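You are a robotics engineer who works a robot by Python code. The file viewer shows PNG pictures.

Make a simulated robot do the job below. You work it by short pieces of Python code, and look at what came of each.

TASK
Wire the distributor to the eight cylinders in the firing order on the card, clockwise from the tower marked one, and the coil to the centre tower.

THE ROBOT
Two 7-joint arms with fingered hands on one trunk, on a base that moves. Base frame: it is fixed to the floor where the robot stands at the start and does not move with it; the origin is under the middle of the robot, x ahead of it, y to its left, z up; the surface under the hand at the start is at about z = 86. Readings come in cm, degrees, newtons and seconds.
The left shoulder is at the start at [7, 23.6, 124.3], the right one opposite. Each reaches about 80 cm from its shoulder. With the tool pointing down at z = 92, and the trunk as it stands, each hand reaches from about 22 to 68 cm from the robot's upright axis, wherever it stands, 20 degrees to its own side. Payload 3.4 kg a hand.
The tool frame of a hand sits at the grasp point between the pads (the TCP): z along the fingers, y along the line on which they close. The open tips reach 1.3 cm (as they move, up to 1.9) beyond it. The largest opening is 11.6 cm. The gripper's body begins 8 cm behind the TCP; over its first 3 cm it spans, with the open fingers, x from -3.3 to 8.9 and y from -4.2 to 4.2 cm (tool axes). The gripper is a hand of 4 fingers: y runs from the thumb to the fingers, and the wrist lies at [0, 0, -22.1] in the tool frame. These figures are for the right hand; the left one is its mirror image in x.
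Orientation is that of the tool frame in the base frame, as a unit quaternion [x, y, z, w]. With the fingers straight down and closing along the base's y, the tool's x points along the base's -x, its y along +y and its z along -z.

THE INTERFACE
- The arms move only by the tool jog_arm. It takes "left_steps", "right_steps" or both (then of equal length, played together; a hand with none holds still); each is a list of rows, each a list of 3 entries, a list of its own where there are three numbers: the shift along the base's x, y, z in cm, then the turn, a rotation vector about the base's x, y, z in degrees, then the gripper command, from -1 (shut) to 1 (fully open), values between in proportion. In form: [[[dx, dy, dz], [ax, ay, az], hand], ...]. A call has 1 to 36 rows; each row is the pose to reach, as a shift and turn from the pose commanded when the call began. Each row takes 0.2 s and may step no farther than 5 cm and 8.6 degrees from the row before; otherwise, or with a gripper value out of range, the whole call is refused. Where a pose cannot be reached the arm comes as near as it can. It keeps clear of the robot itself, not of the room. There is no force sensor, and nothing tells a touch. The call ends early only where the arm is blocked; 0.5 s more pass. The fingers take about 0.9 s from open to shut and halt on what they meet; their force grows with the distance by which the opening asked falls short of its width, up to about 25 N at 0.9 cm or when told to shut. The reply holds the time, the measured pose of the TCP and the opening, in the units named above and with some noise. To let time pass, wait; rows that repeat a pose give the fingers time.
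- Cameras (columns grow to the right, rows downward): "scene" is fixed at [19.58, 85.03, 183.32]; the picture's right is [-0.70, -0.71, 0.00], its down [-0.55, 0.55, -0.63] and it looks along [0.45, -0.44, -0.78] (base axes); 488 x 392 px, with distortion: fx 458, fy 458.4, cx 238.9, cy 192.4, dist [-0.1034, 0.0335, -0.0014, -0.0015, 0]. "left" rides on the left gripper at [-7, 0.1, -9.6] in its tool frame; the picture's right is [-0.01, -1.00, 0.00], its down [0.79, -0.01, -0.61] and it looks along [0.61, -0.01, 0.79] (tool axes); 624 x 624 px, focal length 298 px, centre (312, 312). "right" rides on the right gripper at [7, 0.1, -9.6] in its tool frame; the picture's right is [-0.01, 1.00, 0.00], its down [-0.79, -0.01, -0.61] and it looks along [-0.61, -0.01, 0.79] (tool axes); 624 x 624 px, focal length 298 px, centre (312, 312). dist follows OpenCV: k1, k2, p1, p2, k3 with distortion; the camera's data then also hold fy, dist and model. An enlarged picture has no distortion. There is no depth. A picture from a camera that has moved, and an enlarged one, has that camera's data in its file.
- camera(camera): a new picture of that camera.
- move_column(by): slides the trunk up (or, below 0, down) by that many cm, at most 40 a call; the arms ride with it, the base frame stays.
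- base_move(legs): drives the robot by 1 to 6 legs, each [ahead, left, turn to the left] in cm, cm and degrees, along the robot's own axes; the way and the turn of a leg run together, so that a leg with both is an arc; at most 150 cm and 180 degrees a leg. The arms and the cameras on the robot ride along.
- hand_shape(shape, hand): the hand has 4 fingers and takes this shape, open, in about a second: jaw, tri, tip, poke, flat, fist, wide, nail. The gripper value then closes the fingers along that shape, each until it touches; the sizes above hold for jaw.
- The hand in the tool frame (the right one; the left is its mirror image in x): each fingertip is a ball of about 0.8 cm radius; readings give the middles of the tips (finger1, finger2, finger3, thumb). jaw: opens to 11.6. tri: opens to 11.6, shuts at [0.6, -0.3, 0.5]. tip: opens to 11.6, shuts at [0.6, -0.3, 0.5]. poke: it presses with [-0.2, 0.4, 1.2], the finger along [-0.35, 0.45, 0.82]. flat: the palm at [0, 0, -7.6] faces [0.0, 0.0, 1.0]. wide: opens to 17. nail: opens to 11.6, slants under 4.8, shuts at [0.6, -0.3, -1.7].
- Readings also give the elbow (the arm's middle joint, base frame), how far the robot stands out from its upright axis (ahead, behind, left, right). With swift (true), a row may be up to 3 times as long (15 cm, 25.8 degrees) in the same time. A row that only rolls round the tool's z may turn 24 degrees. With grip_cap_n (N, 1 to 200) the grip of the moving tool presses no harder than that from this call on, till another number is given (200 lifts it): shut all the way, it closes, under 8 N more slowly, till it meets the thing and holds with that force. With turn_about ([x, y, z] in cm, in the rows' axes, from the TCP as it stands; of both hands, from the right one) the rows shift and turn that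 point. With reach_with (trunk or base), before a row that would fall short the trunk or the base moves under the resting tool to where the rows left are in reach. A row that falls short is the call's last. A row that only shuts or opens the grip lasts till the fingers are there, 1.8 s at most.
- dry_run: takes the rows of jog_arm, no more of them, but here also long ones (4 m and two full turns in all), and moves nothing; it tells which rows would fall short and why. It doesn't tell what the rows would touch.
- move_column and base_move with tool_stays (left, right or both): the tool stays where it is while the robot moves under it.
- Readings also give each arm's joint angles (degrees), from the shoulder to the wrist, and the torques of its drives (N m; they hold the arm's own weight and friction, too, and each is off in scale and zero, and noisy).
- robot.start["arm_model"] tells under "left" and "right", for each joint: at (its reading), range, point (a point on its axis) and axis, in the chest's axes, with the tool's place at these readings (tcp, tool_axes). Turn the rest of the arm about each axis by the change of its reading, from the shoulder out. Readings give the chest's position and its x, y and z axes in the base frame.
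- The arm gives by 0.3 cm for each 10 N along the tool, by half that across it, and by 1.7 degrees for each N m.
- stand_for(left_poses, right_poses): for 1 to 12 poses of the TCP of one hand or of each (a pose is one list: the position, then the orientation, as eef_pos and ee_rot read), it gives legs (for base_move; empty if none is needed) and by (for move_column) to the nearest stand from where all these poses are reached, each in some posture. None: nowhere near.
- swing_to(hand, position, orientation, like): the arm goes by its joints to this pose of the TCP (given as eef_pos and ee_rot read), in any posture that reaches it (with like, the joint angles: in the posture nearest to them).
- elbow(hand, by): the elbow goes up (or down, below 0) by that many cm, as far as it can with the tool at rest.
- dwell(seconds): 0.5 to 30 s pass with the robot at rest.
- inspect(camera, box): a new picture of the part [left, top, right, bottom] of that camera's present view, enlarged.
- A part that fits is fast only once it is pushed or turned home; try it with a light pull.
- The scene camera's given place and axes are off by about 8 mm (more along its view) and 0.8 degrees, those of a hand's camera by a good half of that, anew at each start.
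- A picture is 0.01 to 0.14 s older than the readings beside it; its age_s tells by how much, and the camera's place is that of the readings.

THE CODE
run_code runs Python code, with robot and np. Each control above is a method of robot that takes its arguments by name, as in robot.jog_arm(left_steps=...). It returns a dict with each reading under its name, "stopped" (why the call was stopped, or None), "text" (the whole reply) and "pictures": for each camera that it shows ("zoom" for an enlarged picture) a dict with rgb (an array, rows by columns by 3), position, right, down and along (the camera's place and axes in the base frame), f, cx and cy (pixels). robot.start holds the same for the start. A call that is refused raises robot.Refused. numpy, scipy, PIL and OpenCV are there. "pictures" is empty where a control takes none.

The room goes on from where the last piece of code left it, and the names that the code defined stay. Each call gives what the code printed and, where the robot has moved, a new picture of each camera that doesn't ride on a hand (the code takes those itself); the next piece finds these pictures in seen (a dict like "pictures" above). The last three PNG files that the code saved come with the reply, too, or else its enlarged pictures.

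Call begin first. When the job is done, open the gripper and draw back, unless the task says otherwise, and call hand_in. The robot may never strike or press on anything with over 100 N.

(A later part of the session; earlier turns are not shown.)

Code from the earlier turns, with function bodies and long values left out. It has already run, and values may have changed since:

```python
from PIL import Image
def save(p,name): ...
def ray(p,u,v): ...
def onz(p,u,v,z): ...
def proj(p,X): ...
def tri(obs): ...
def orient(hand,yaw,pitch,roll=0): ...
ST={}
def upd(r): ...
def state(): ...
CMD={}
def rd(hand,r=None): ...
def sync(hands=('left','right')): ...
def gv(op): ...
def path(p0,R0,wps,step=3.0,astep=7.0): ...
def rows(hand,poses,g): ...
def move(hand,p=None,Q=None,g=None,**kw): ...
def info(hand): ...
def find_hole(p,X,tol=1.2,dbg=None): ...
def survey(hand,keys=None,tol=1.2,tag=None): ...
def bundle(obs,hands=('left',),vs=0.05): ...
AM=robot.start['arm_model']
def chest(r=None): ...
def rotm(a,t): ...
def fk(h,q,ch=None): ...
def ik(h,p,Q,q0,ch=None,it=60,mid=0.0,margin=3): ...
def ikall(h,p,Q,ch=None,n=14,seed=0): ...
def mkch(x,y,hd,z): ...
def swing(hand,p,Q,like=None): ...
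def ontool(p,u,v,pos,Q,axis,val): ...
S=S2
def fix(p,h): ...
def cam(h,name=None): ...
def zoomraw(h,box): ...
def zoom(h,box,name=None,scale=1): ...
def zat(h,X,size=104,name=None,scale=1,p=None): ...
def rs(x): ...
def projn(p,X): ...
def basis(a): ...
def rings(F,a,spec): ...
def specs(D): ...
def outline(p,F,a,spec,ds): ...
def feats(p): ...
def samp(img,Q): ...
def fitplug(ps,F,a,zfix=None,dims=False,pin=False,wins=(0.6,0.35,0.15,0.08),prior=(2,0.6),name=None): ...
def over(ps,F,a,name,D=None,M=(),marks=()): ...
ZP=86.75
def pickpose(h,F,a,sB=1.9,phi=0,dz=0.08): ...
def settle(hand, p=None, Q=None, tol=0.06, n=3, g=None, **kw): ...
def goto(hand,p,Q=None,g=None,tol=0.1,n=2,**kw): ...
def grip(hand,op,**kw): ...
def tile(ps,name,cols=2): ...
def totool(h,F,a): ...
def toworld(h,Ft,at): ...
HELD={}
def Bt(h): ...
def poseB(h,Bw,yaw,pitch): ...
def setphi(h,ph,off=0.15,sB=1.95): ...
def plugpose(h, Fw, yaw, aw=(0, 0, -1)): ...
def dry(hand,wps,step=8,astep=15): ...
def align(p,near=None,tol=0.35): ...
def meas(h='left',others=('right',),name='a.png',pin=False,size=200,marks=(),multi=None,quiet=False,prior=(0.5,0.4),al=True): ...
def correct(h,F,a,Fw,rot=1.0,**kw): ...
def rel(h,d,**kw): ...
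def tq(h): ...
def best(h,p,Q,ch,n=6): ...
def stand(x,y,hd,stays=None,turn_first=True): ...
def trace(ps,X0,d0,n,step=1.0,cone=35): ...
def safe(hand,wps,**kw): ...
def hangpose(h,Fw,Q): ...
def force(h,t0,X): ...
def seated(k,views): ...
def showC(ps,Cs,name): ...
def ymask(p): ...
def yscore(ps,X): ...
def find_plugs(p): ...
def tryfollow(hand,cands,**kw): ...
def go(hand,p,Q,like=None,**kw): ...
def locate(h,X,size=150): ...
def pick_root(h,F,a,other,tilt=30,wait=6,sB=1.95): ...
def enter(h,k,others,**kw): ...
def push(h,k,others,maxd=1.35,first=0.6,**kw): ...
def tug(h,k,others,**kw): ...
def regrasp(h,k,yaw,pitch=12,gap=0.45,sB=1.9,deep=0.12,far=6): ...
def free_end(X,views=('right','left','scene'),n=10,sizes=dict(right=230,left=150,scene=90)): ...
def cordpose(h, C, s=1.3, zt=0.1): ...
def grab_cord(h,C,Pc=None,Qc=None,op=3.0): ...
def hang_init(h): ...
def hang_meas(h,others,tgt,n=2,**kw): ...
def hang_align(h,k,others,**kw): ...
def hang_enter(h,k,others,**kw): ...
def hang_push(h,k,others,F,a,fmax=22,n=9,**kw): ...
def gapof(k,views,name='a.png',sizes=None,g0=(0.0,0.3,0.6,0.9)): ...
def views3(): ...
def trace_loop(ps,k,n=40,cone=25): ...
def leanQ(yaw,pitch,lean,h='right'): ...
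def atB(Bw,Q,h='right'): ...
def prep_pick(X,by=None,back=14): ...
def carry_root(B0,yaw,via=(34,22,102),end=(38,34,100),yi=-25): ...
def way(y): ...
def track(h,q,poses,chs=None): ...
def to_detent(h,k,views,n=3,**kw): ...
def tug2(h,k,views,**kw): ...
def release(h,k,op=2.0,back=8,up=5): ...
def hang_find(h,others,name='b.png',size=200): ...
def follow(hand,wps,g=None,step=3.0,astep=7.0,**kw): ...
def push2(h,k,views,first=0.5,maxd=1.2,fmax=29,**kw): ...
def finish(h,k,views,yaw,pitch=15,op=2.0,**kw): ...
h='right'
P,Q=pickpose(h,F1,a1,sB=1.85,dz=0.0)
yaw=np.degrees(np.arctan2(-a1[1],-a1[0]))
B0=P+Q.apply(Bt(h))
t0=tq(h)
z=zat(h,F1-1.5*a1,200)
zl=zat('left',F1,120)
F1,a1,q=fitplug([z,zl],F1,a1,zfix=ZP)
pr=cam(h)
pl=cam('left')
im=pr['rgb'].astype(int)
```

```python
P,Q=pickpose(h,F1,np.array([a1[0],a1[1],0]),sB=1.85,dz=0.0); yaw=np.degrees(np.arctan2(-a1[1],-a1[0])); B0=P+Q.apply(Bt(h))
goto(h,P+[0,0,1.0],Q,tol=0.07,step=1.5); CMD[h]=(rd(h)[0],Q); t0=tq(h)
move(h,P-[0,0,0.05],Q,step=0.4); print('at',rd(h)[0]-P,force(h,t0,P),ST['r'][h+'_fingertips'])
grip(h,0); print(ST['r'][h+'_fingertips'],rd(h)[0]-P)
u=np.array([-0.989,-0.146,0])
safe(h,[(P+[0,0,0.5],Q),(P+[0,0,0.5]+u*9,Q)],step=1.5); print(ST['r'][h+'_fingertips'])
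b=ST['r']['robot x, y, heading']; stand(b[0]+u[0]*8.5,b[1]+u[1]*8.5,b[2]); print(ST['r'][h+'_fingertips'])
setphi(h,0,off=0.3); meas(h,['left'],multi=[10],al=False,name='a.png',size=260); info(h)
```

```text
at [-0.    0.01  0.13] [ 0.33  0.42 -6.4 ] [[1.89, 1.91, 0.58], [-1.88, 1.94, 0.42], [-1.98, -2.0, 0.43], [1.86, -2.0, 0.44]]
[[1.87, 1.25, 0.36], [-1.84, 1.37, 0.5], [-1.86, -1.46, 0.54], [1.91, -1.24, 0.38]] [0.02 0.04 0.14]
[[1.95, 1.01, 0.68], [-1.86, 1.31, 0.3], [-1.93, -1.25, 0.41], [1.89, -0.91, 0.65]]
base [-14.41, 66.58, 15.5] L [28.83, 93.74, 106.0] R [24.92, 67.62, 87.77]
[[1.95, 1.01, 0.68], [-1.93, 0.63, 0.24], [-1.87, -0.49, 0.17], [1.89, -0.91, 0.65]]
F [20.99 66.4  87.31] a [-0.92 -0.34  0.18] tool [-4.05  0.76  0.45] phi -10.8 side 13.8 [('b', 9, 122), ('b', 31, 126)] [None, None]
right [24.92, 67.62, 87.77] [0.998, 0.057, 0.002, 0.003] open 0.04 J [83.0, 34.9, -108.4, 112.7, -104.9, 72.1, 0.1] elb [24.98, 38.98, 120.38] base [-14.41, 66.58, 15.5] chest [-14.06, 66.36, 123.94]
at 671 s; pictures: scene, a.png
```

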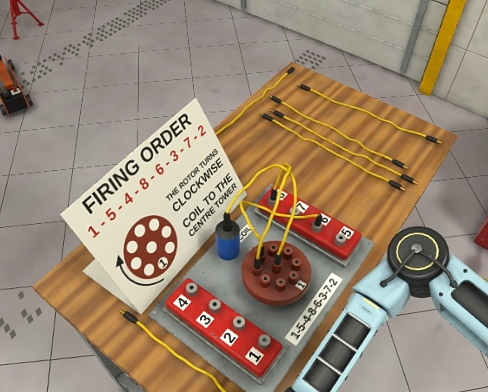

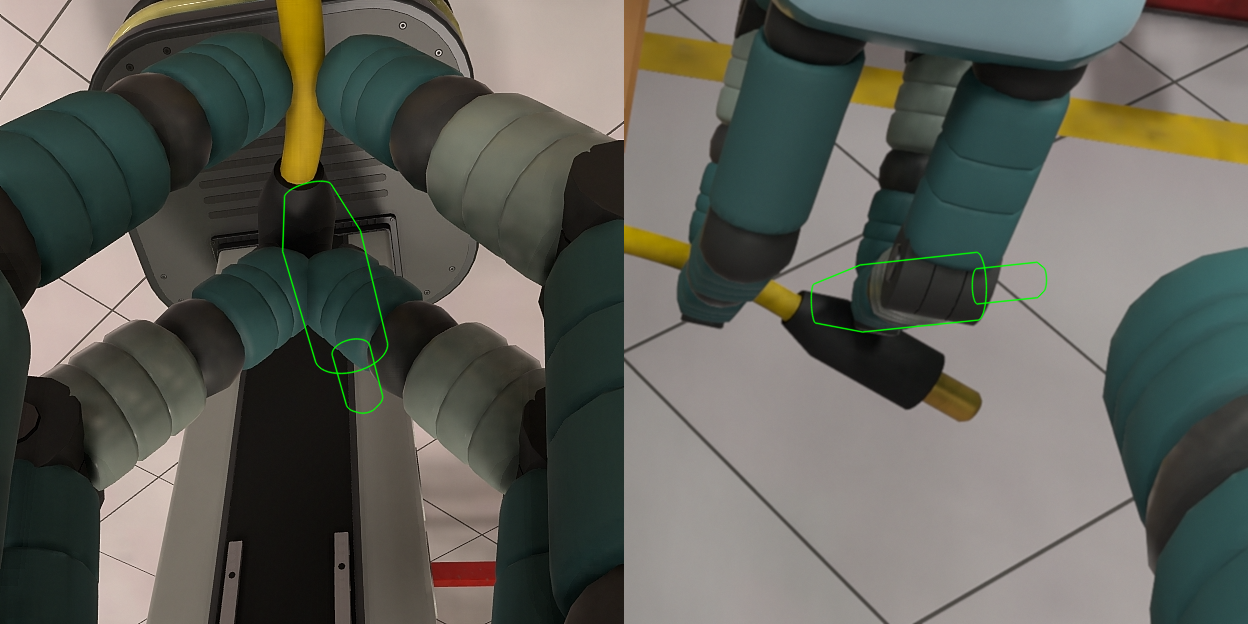

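```python
rel(h,[0,0,-0.6],step=0.3); grip(h,2.6); upd(robot.dwell(seconds=1.5))
X=np.array([23,67.4,85.5])
ps=[zat(h,X,300),zat('left',X,170)]; best=None
for dz in (-2.5,-1.5,-0.5):
    a=np.array([-1,-0.12,dz/6]); a/=np.linalg.norm(a)
    F,a,q=fitplug(ps,[21.2,67.2,86.3+dz],a,wins=(0.9,0.6,0.35,0.15,0.08)); s=sum(x[1] for x in q); print(F,a,q)
    if best is None or s>best[0]: best=(s,F,a)
_,F1,a1=best; over(ps,F1,a1,'a.png')
```

```text
[21.65 67.96 83.26] [-0.93  0.37 -0.05] [('b', 22, 122), ('b', 93, 121)]
[22.58 67.37 86.25] [-0.53  0.23  0.82] [('b', 21, 112), ('b', 15, 108)]
[21.12 67.88 87.17] [-0.63  0.5   0.6 ] [('b', 25, 118), ('b', 39, 106)]
at 675 s; pictures: scene, a.png
```

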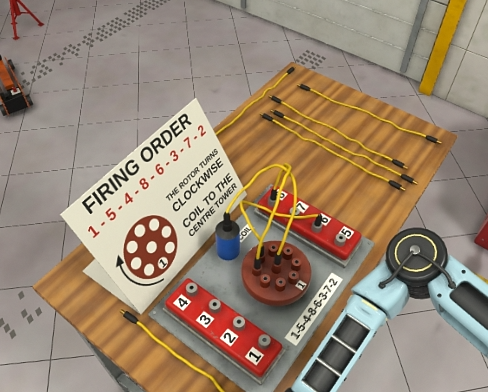

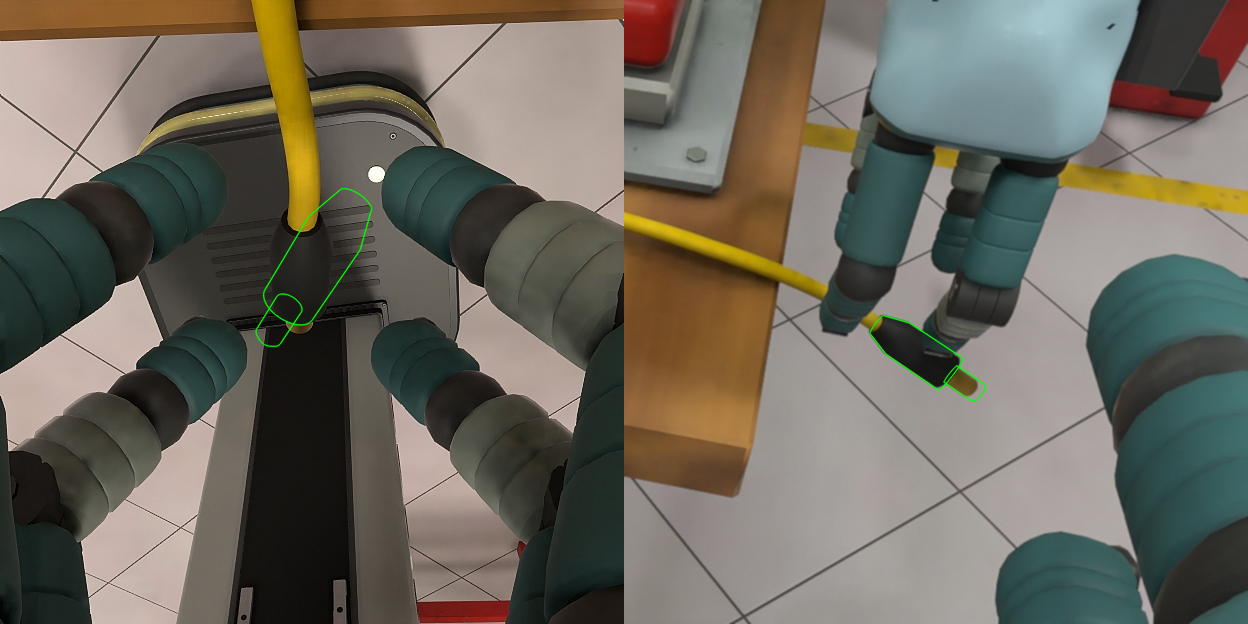

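```python
J=tri([(ps[0],304,221),(ps[1],253,321)]); T=tri([(ps[0],300,326),(ps[1],350,390)]); print(J,T)
J=np.array(J[0] if isinstance(J,tuple) else J); T=np.array(T[0] if isinstance(T,tuple) else T)
a=(T-J)/np.linalg.norm(T-J); F=J+3.52*a; print(np.linalg.norm(T-J),F,a)
F1,a1,q=fitplug(ps,F,a,wins=(0.15,0.08),prior=(0.15,0.04)); print(F1,a1,q)
C=trace(ps,F1-3.5*a1,-a1,7); print(C)
over(ps,F1,a1,'a.png')
```

```text
(array([24.99, 67.85, 84.84]), [np.float64(0.04514271098880197), np.float64(0.04514271098881257)]) (array([20.46, 67.61, 82.48]), [np.float64(0.0642111938893041), np.float64(0.06421119388931024)])
5.116754494051899 [21.87 67.68 83.22] [-0.89 -0.05 -0.46]
[21.85 67.8  83.23] [-0.89 -0.08 -0.45] [('b', 8, 103), ('b', 89, 121)]
[[24.95 68.07 84.82]
 [25.6  67.96 85.58]
 [26.56 68.03 85.85]
 [27.53 68.23 85.98]
 [28.45 68.45 86.3 ]
 [29.35 68.69 86.68]
 [30.25 68.95 87.02]
 [31.16 69.21 87.36]]
at 675 s; pictures: a.png
```

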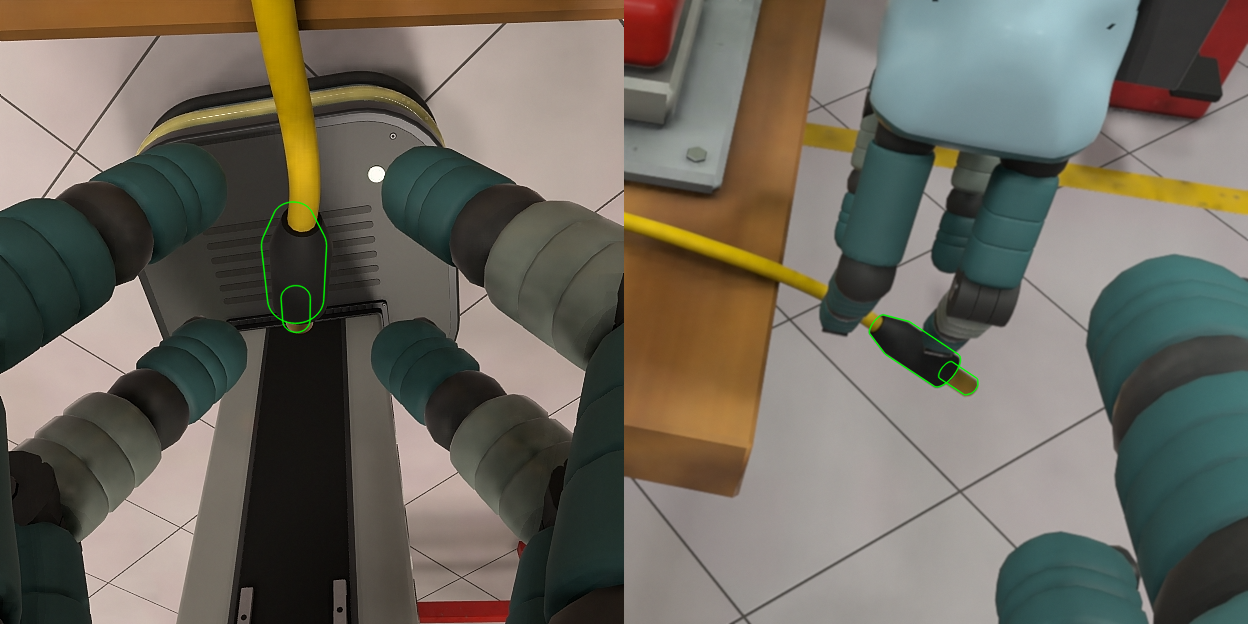

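```python
def airpose(h,F,a,phi=12,sB=1.9,zt=0.38):
    yaw=np.degrees(np.arctan2(-a[1],-a[0])); pit=90+np.degrees(np.arcsin(a[2]))+phi; Q=orient(h,yaw,pit)
    b=Bt(h).copy(); b[2]=zt
    return np.array(F)-sB*np.array(a)-Q.apply(b),Q,yaw,pit
F1=np.array([21.87,67.68,83.22]); a1=np.array([-0.89,-0.07,-0.455]); a1/=np.linalg.norm(a1)
P,Q,yaw,pit=airpose(h,F1,a1); print(P,yaw,pit)
grip(h,3.0)
safe(h,[(P-Q.apply([0,0,2.2]),Q),(P,Q)],step=0.7,astep=4); goto(h,P,Q,tol=0.06); info(h)
ps=[zat(h,F1-1.5*a1,240),zat('left',F1-1.5*a1,120)]
F,a,q=fitplug(ps,F1,a1,wins=(0.2,0.12,0.08),prior=(0.2,0.05)); print(F,a,q,totool(h,F,a)); over(ps,F1,a1,'a.png'); print(ST['r'][h+'_fingertips'])
```

```text
[25.29 67.95 84.94] 4.497151614667772 74.99379008197954
right [25.3, 67.95, 84.97] [0.991, 0.041, 0.128, -0.004] open 3.11 J [79.9, 32.2, -114.3, 117.5, -127.9, 72.4, 17.5] elb [25.06, 39.96, 118.83] base [-14.41, 66.58, 15.5] chest [-14.04, 66.37, 123.94]
[21.57 67.71 83.07] [-0.91 -0.07 -0.4 ] [('b', 28, 111), ('b', 40, 121)] (array([-4.09, -0.07,  0.89]), array([-0.99, -0.01,  0.16]))
[[1.87, 2.31, 0.36], [-1.97, 2.3, 0.5], [-1.96, -2.33, 0.49], [1.9, -2.35, 0.43]]
at 678 s; pictures: scene, a.png
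```

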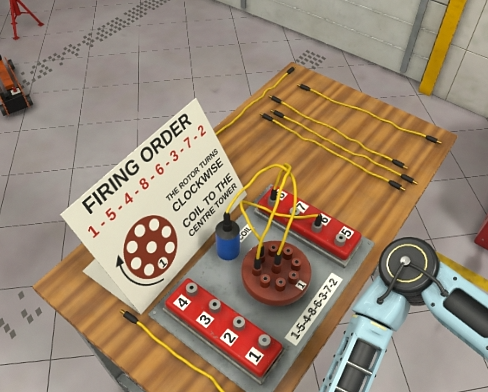

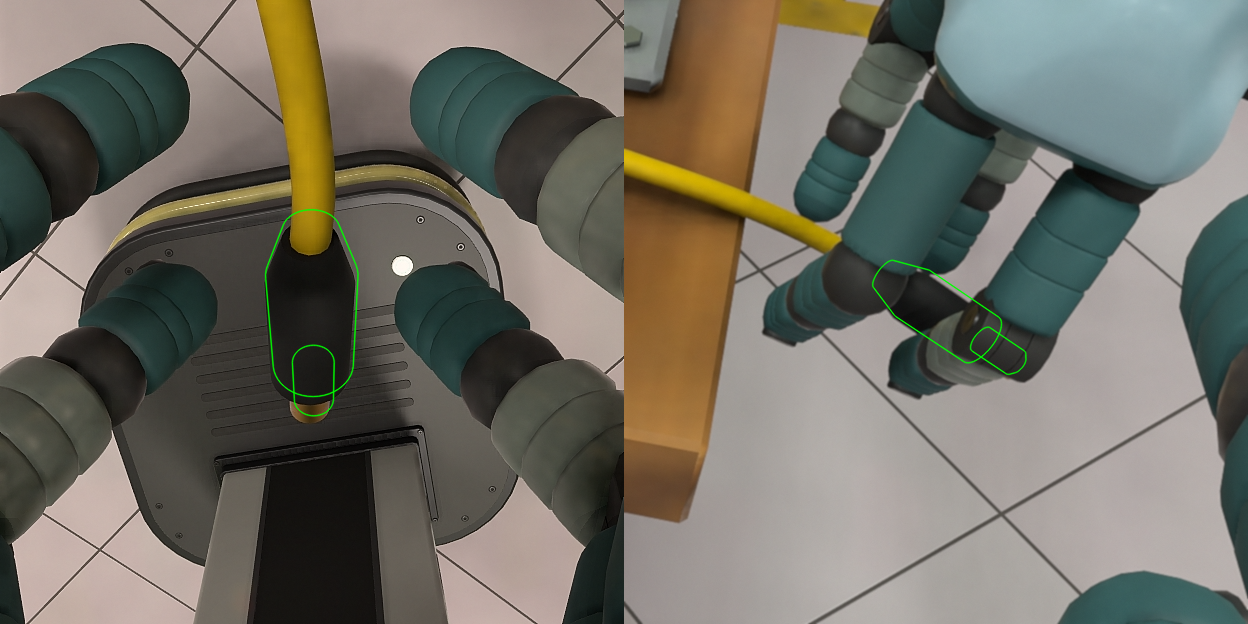

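```python
rel(h,Q.apply([-0.25,0,0.13]),step=0.2)
grip(h,0,grip_cap_n=12); print(ST['r'][h+'_fingertips'])
rel(h,[0,0,2.0],step=1)
setphi(h,11,off=-0.05,sB=1.9); F,a=toworld(h,*HELD[h]); p0=[zat(h,F-1.5*a,240),zat('left',F-1.5*a,120)]; print(ST['r'][h+'_fingertips'])
upd(robot.dwell(seconds=6)); print(ST['r'][h+'_fingertips'])
p1=[zat(h,F-1.5*a,240),zat('left',F-1.5*a,120)]
over(p0,F,a,'a.png'); over(p1,F,a,'b.png')
```

```text
[[1.91, 0.94, 0.53], [-1.88, 1.18, 0.34], [-1.81, -1.03, 0.39], [1.9, -0.66, 0.55]]
[[1.87, 0.89, 0.58], [-1.89, 1.27, 0.49], [-1.87, -1.21, 0.45], [1.9, -0.66, 0.55]]
[[1.87, 0.89, 0.58], [-1.89, 1.27, 0.49], [-1.87, -1.21, 0.45], [1.9, -0.66, 0.55]]
at 688 s; pictures: scene, a.png, b.png
```

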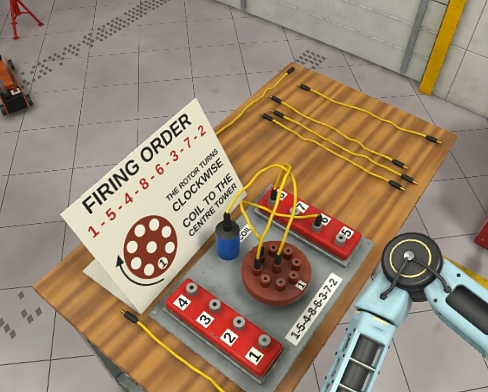

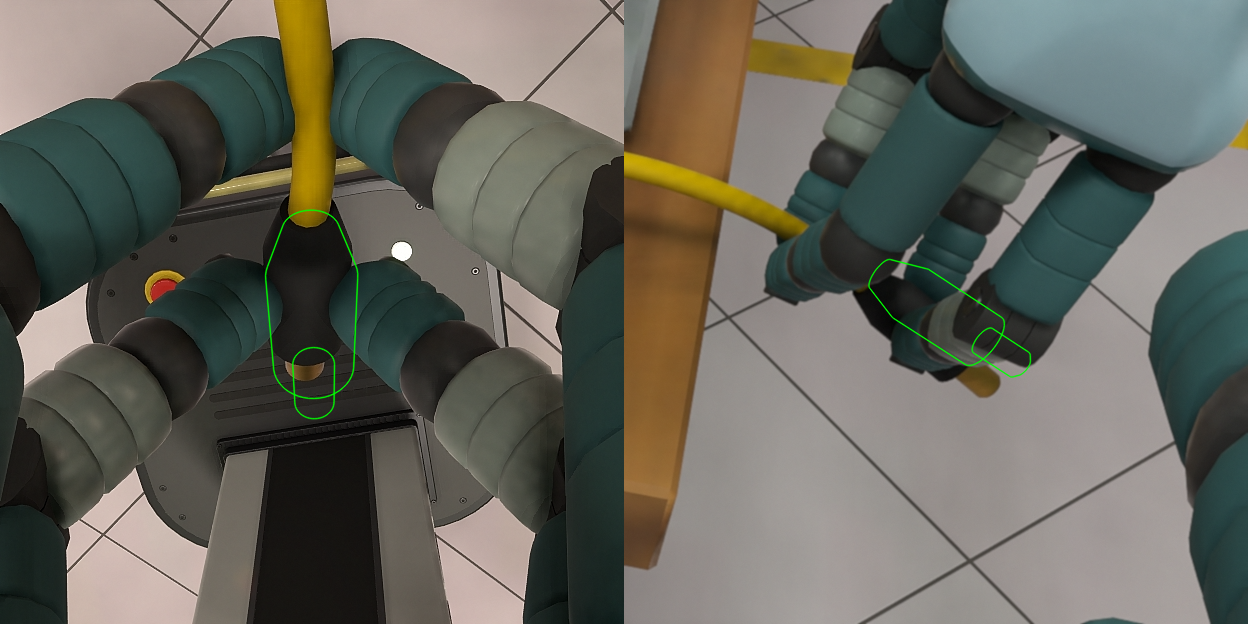

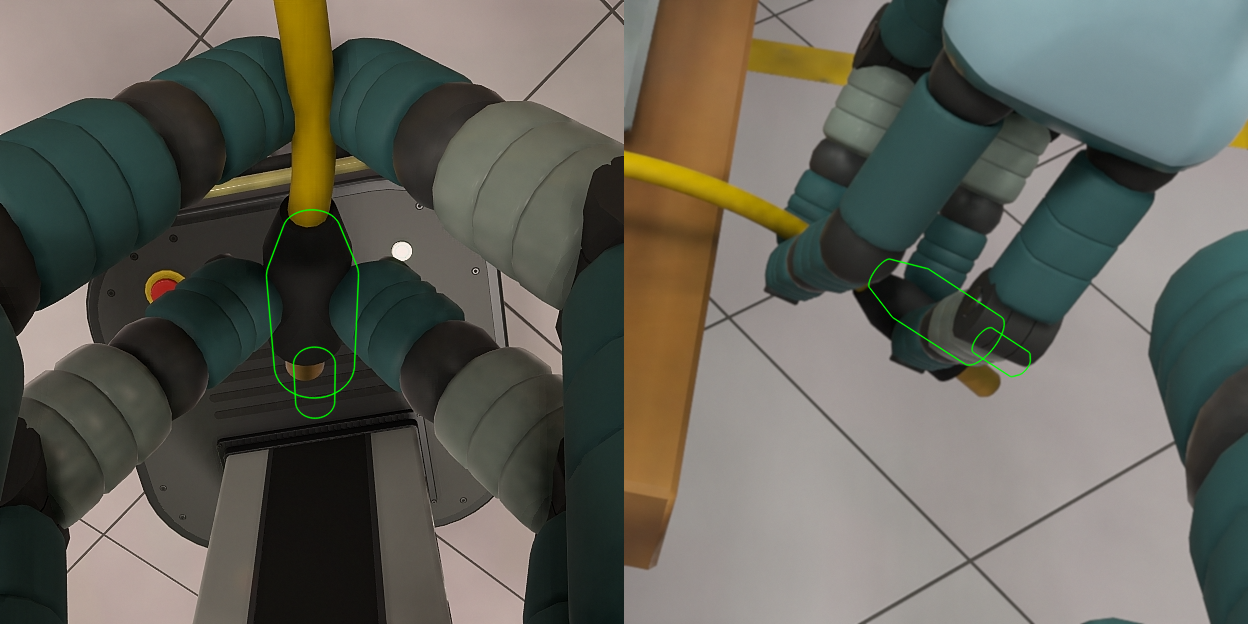

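```python
rel(h,[0,0,-2.0],step=1); grip(h,3.0); upd(robot.dwell(seconds=1))
Pk,Qk=CMD[h]
rel(h,Qk.apply([0,0,-3]),step=1)
X=np.array([23,67.6,84]); ps=[zat(h,X,240),zat('left',X,120)]
F,a,q=fitplug(ps,F1-[0.2,0,0.1],a1,wins=(0.4,0.25,0.12,0.08),prior=(0.3,0.05)); print(F,a,q); over(ps,F,a,'a.png')
```

```text
[21.76 67.78 82.93] [-0.89 -0.06 -0.45] [('b', 53, 115), ('b', 88, 120)]
at 692 s; pictures: scene, a.png
```

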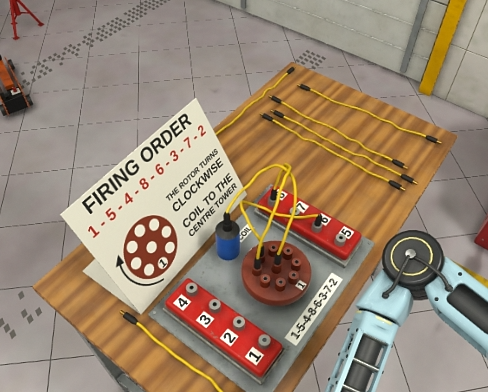

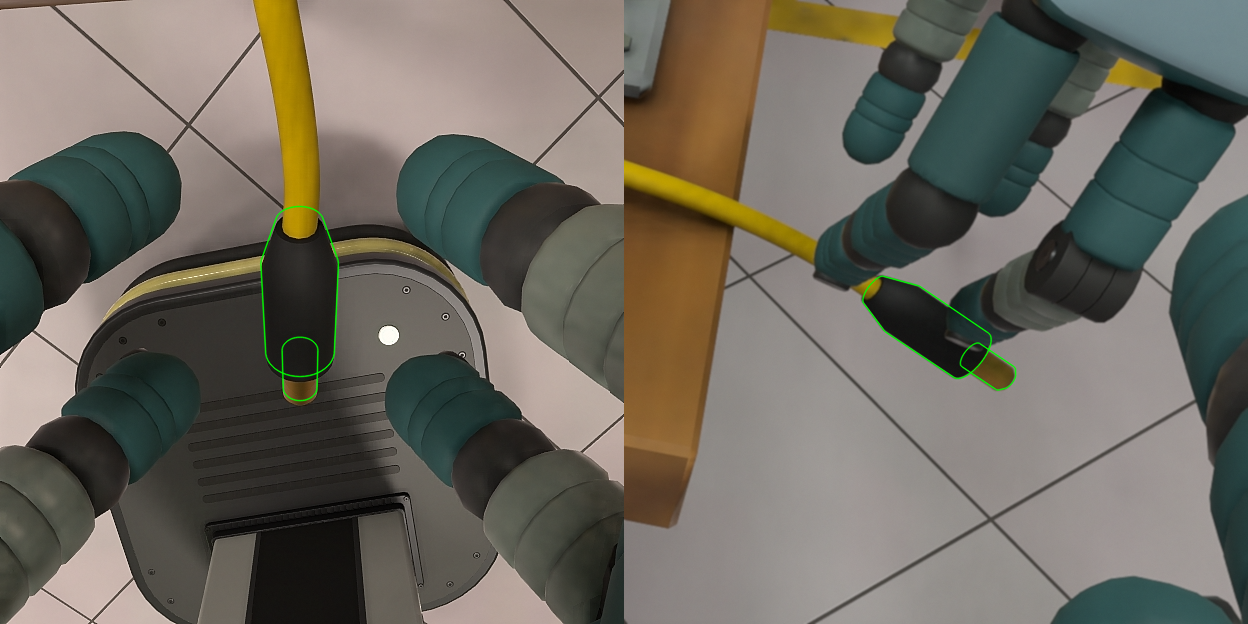

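```python
F1,a1=F,a
P,Q,yaw,pit=airpose(h,F1,a1,phi=10,zt=-0.05); print(P,yaw,pit)
safe(h,[(P-Q.apply([0,0,2.2]),Q),(P,Q)],step=0.7,astep=4); goto(h,P,Q,tol=0.06); info(h)
ims=[]
for op in (2.0,1.3,0):
    grip(h,op); upd(robot.dwell(seconds=0.5)); print(op,ST['r'][h+'_fingertips'])
    ps=[zat(h,F1-1.5*a1,240),zat('left',F1-1.5*a1,120)]; over(ps,F1,a1,'t.png'); ims.append(np.array(Image.open('t.png')))
Image.fromarray(np.vstack(ims)).save('a.png')
```

```text
[25.28 68.03 84.3 ] 4.077146328210046 73.14226179514856
right [25.24, 68.11, 84.23] [0.989, 0.035, 0.147, -0.005] open 3.07 J [79.1, 30.9, -115.3, 117.4, -131.3, 73.0, 20.6] elb [25.33, 40.78, 118.04] base [-14.41, 66.58, 15.5] chest [-14.19, 66.43, 124.04]
2.0 [[1.89, 1.85, 0.56], [-1.91, 1.81, 0.42], [-1.92, -1.73, 0.54], [1.9, -1.86, 0.56]]
1.3 [[1.85, 1.47, 0.34], [-1.94, 1.47, 0.54], [-1.86, -1.49, 0.52], [1.91, -1.38, 0.4]]
0 [[1.96, 0.71, 0.68], [-1.88, 1.15, 0.42], [-1.91, -1.11, 0.27], [1.94, -0.24, 0.67]]
at 700 s; pictures: scene, t.png, a.png
```

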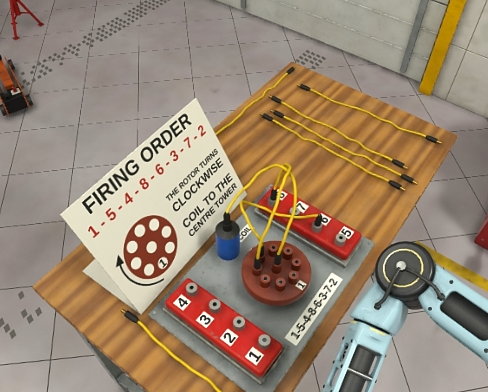

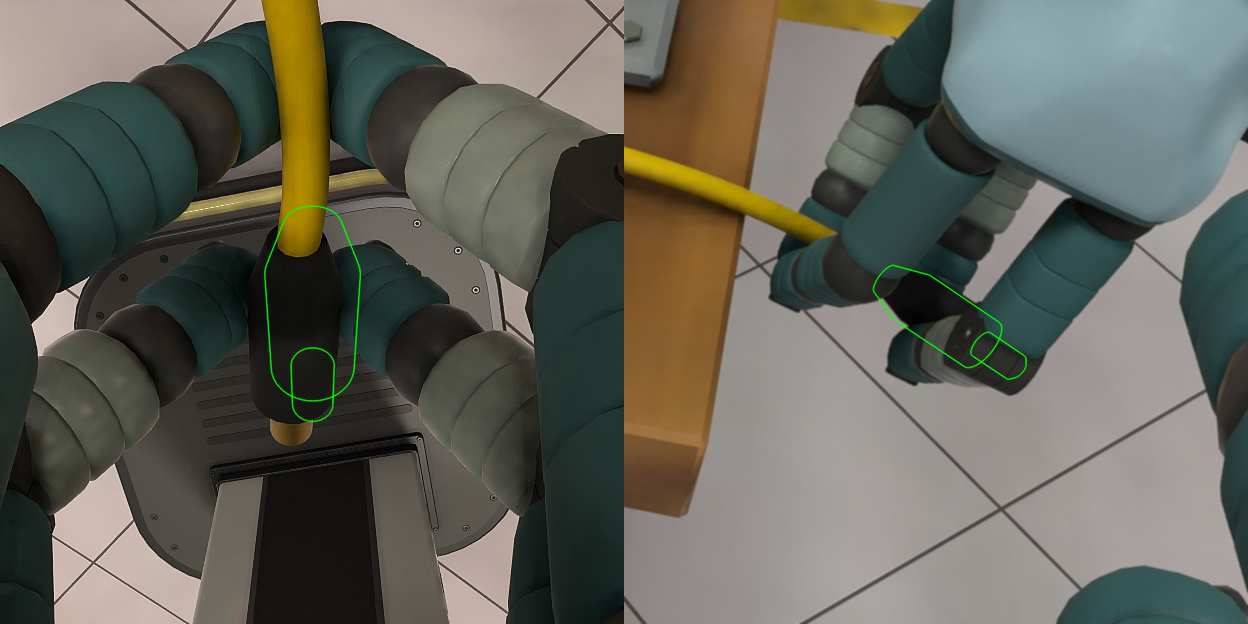

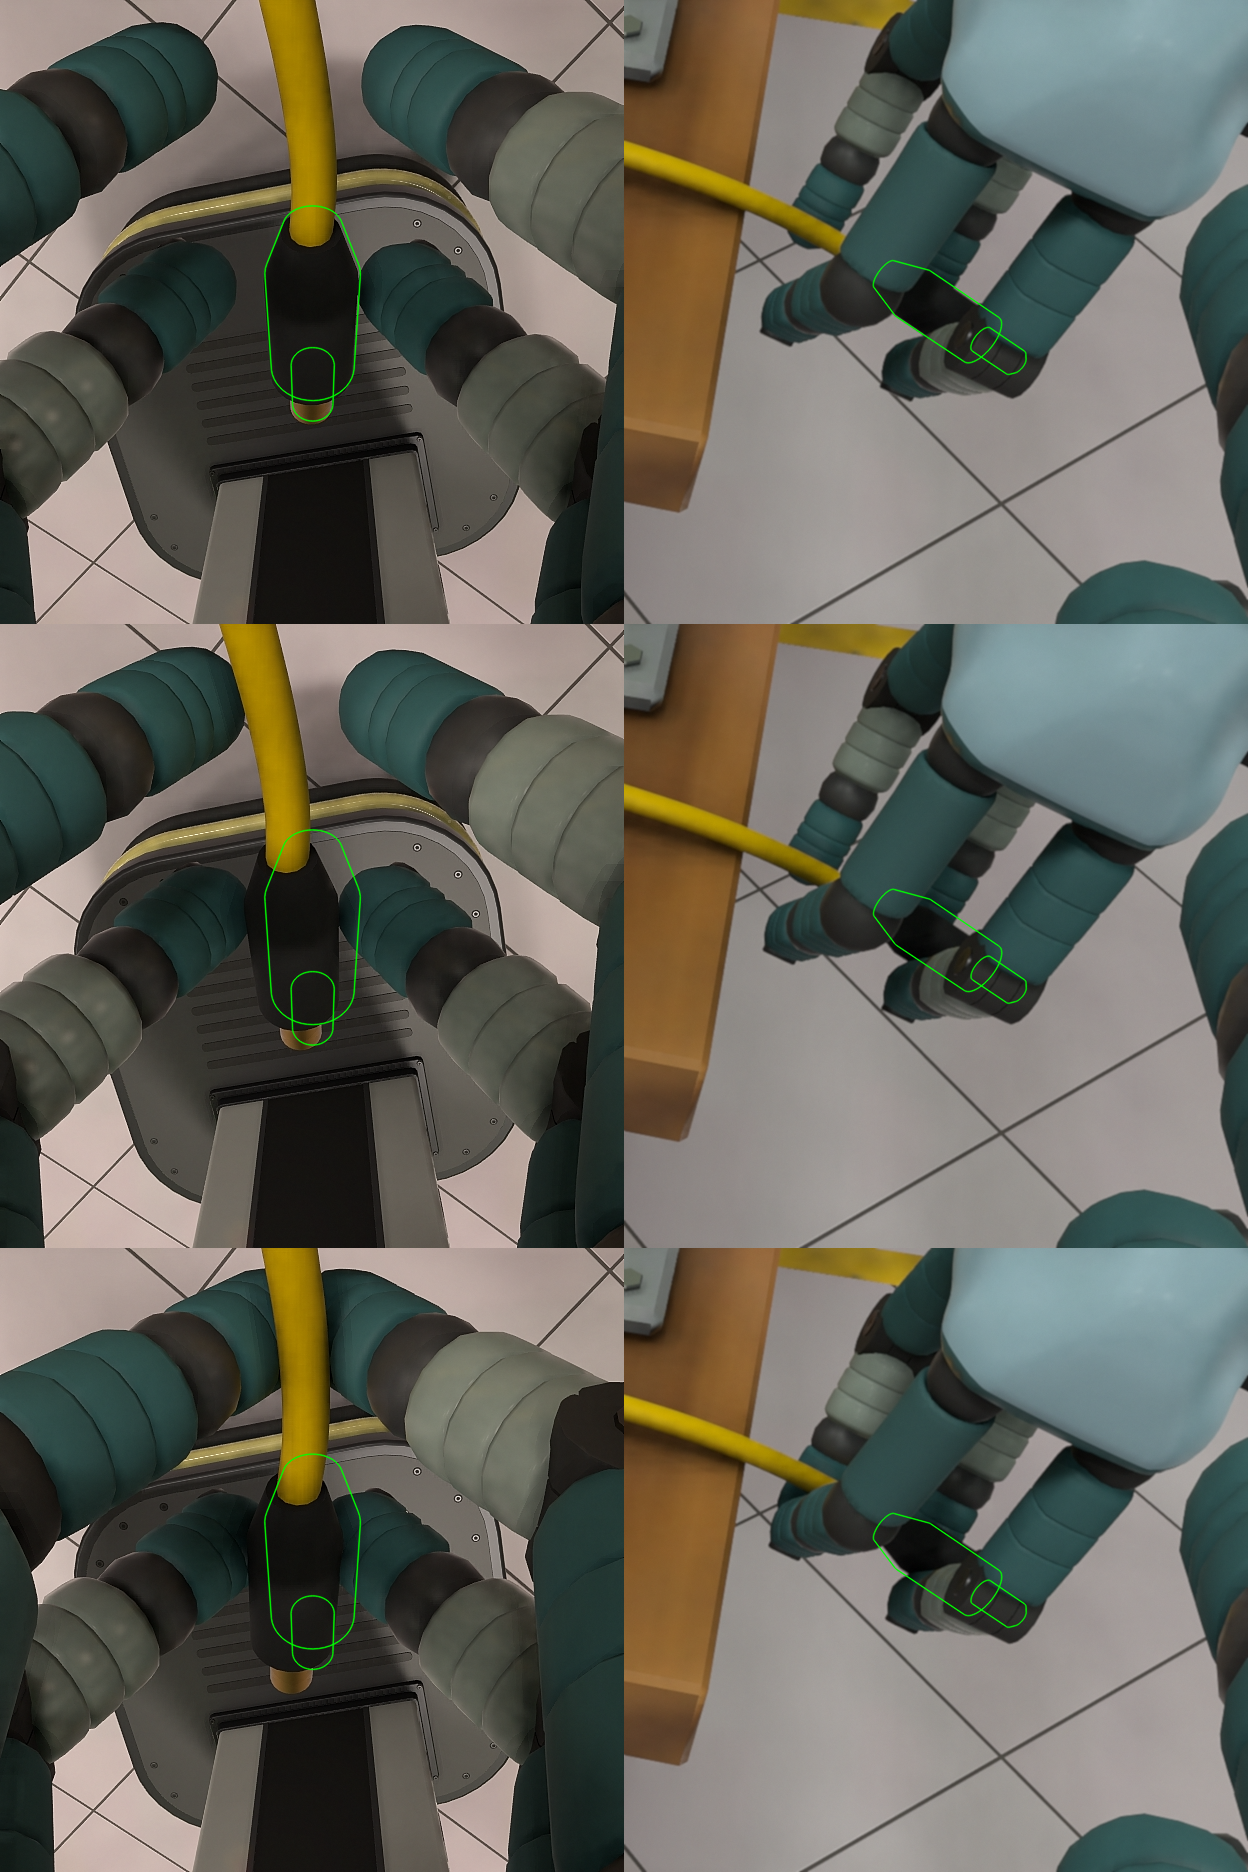

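```python
HELD[h]=totool(h,F1,a1); print(HELD[h])
Bw=rd(h)[0]+rd(h)[1].apply(Bt(h))
safe(h,[poseB(h,Bw+[0,0,5],yaw,70),poseB(h,Bw+[1,0,12],yaw+5,45)],step=1.2,astep=4); print(ST['r'][h+'_fingertips'])
meas(h,['left'],al=False,name='a.png',size=240)
upd(robot.dwell(seconds=5)); print(ST['r'][h+'_fingertips'])
meas(h,['left'],al=False,name='b.png',size=240); info(h)
```

```text
(array([-3.7 ,  0.13,  0.18]), array([-0.98,  0.  ,  0.17]))
[[1.96, 0.71, 0.68], [-1.91, 0.57, 0.13], [-1.91, -0.59, 0.21], [1.94, -0.24, 0.67]]
F [23.39 66.78 93.64] a [-0.42 -0.45 -0.79] tool [-3.79  1.26  0.5 ] phi 13.6 side 22.3 [('b', 23, 109), ('b', 26, 104)] [None, None]
[[1.96, 0.71, 0.68], [-1.91, 0.57, 0.13], [-1.91, -0.59, 0.21], [1.94, -0.24, 0.67]]
F [23.31 66.77 93.77] a [-0.5  -0.51 -0.69] tool [-3.75  1.24  0.43] phi 5.2 side 25.3 [('b', 18, 116), ('b', 24, 101)] [None, None]
right [25.43, 68.36, 96.72] [0.921, 0.075, 0.38, -0.033] open 0.0 J [91.5, 27.5, -118.8, 138.8, -148.9, 96.2, 35.4] elb [25.83, 42.0, 123.29] base [-14.41, 66.58, 15.5] chest [-14.06, 66.48, 124.04]
at 710 s; pictures: scene, a.png, b.png
```

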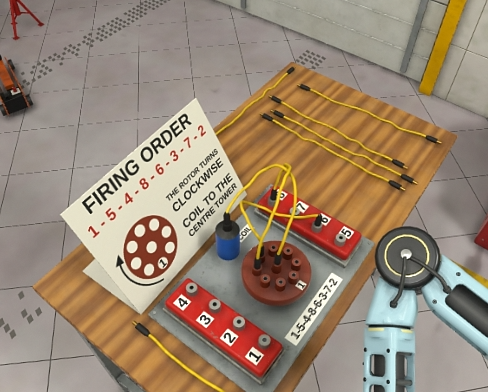

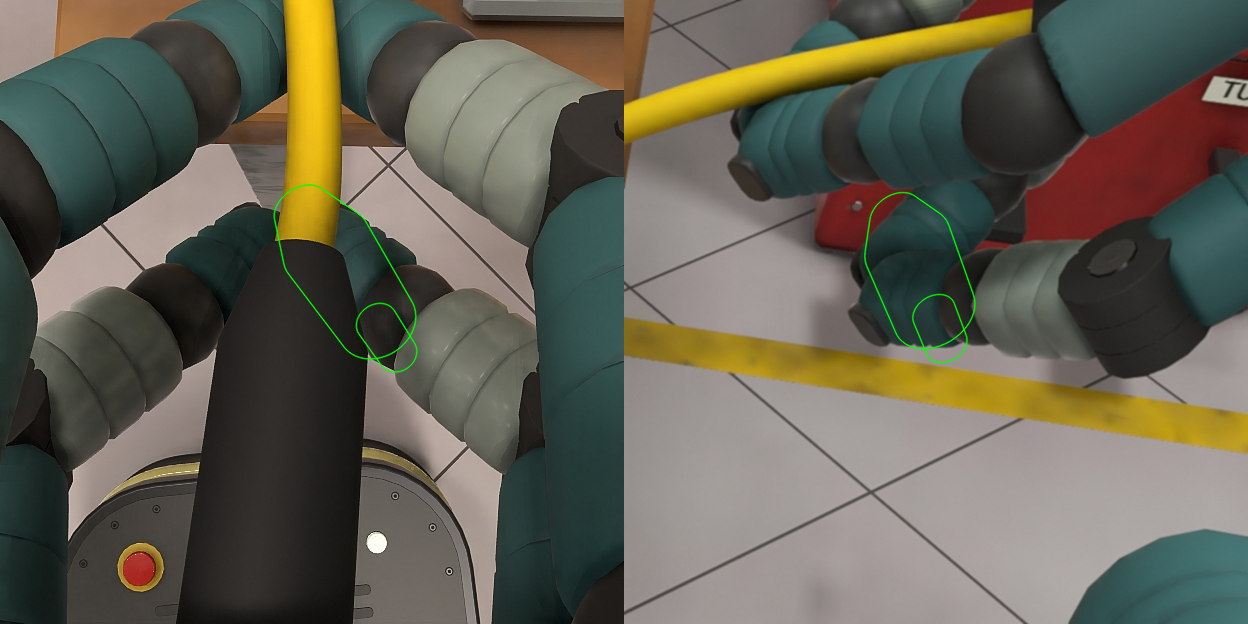

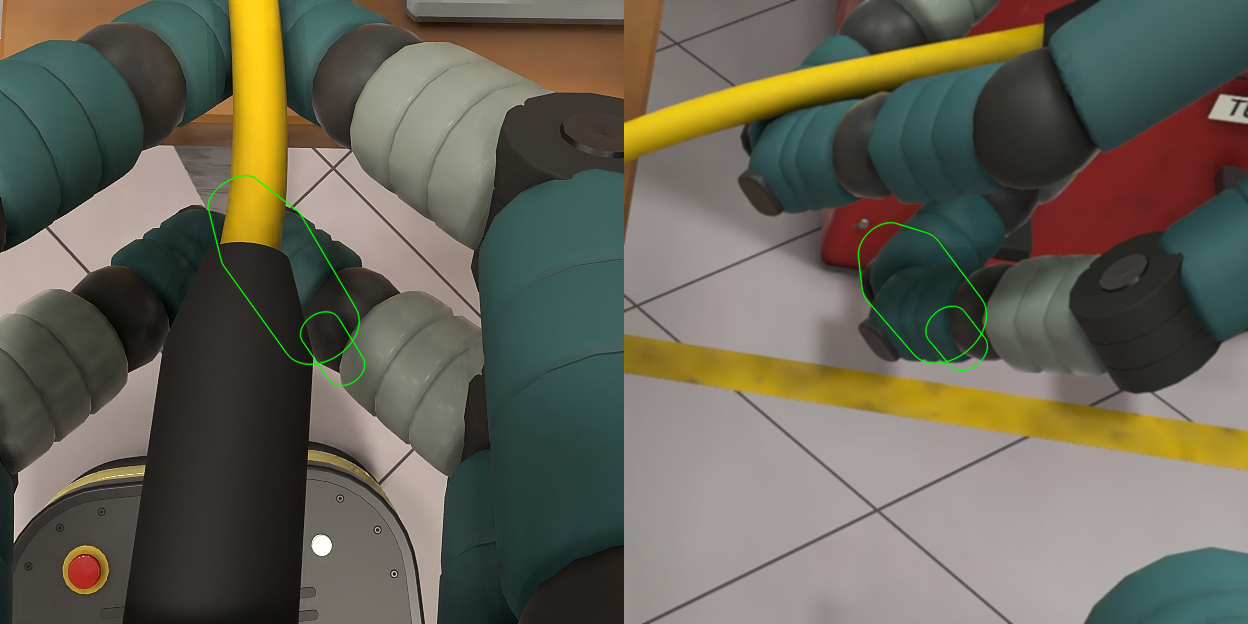

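```python
safe(h,[poseB(h,Bw+[0,0,5],yaw,70),poseB(h,Bw+[0,0,0],yaw,73)],step=1.0,astep=3)
p0=[cam(h),zat('left',Bw,200)]
grip(h,3.0); upd(robot.dwell(seconds=1))
p1=[cam(h),zat('left',Bw,200)]
tile(p0+p1,'a.png')
```

```text
at 716 s; pictures: scene, a.png
```

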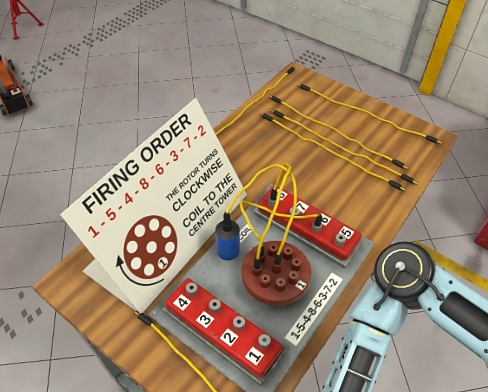

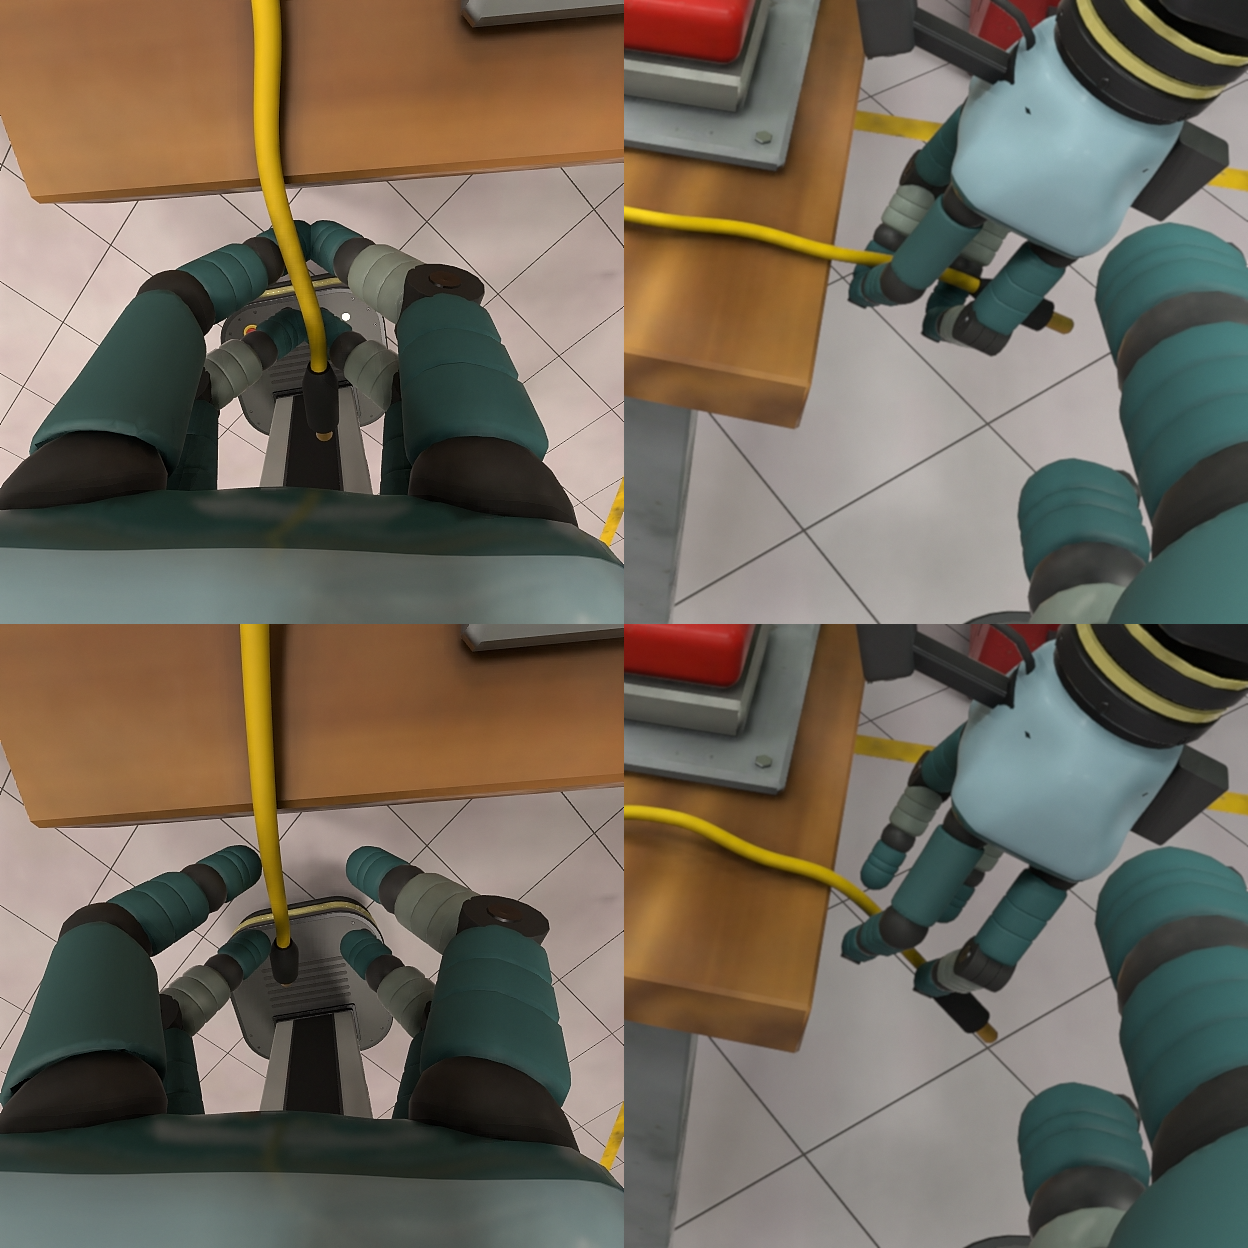

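```python
Pk,Qk=CMD[h]
safe(h,[(Pk+[-3,0.3,2.5],orient(h,yaw,60))],step=1,astep=4)
X=np.array([22.5,68.5,82]); ps=[zat(h,X,300),zat('left',X,170)]
tile(ps,'a.png'); info(h)
```

```text
right [22.22, 68.59, 86.4] [0.966, 0.035, 0.256, -0.01] open 3.04 J [78.1, 24.7, -119.3, 126.4, -146.0, 87.1, 36.3] elb [25.45, 43.25, 117.5] base [-14.41, 66.58, 15.5] chest [-14.07, 66.48, 124.04]
at 718 s; pictures: scene, a.png
```

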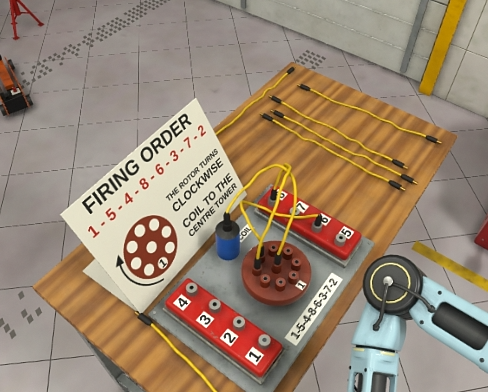

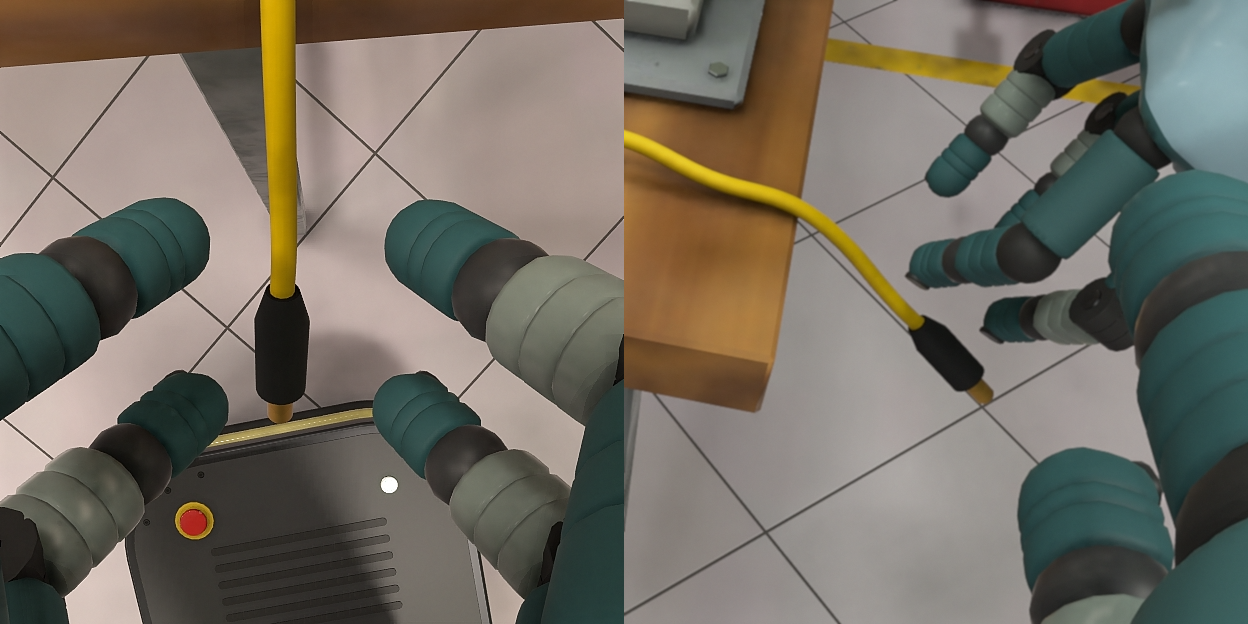

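```python
J=tri([(ps[0],283,290),(ps[1],295,323)])[0]; T=tri([(ps[0],281,418),(ps[1],364,400)])[0]
a=(T-J)/np.linalg.norm(T-J); F=J+3.52*a
F1,a1,q=fitplug(ps,F,a,wins=(0.3,0.15,0.08),prior=(0.3,0.1)); print(F1,a1,q)
C=trace(ps,F1-3.5*a1,-a1,8,cone=20); print(C); over(ps,F1,a1,'a.png'); showC(ps,[C],'b.png')
print(AM['right']['lo'],AM['right']['hi'])
q0=ST['r']['right_joint angles']
for base in [(-14,62,16),(-14,66,15.5),(-10,55,10),(-10,50,0)]:
  for yi in (15,35):
    poses=path(*CMD[h],[(np.array([26,68,100.]),orient(h,15,55)),(np.array([36,55,104.]),orient(h,yi,25)),(S['T3']+[0,0,9],orient(h,yi,3)),(S['T3']+[0,0,5.5],orient(h,yi,3))],3,7)
    b0=np.array(ST['r']['robot x, y, heading']); chs=[mkch(*(b0+(np.array(base)-b0)*min(1,i/8)),124.2) for i in range(len(poses))]
    o=track(h,q0,poses,chs); print(base,yi,o[-1][0].round(0),max(x[1] for x in o).round(2),max(x[2] for x in o).round(1))
```

```text
[20.42 69.31 79.67] [-0.77 -0.01 -0.64] [('b', 80, 114), ('b', 103, 116)]
[[23.1  69.34 81.93]
 [23.86 69.34 82.57]
 [24.66 69.37 83.18]
 [25.4  69.39 83.84]
 [26.11 69.44 84.55]
 [26.87 69.47 85.2 ]
 [27.67 69.49 85.79]
 [28.54 69.55 86.28]
 [29.39 69.79 86.76]]
[ -66.  -23. -147.    2. -164. -115. -172.] [170. 147. 147. 144. 164. 115. 172.]
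(-14, 62, 16) 15 [  46.   76.  -86.  134. -164.   65.   20.] 19.91 57.2
(-14, 62, 16) 35 [  -5.   62.  -20.  105. -106.  -12. -108.] 11.23 58.8
(-14, 66, 15.5) 15 [  27.   81.  -67.  134. -164.   59.   22.] 19.94 60.2
(-14, 66, 15.5) 35 [  48.   81.  -87.  102.  -94.  -33. -100.] 17.06 34.0
(-10, 55, 10) 15 [ 113.    8. -147.  118. -164.   86.   75.] 7.67 22.9
(-10, 55, 10) 35 [  -4.   26.  -11.  109. -125.   14. -119.] 6.24 20.1
(-10, 50, 0) 15 [ 107.   -6. -147.  101. -164.   79.   69.] 3.26 17.8
(-10, 50, 0) 35 [   9.   11.  -25.   98. -135.   17. -121.] 5.92 20.0
at 718 s; pictures: a.png, b.png
```

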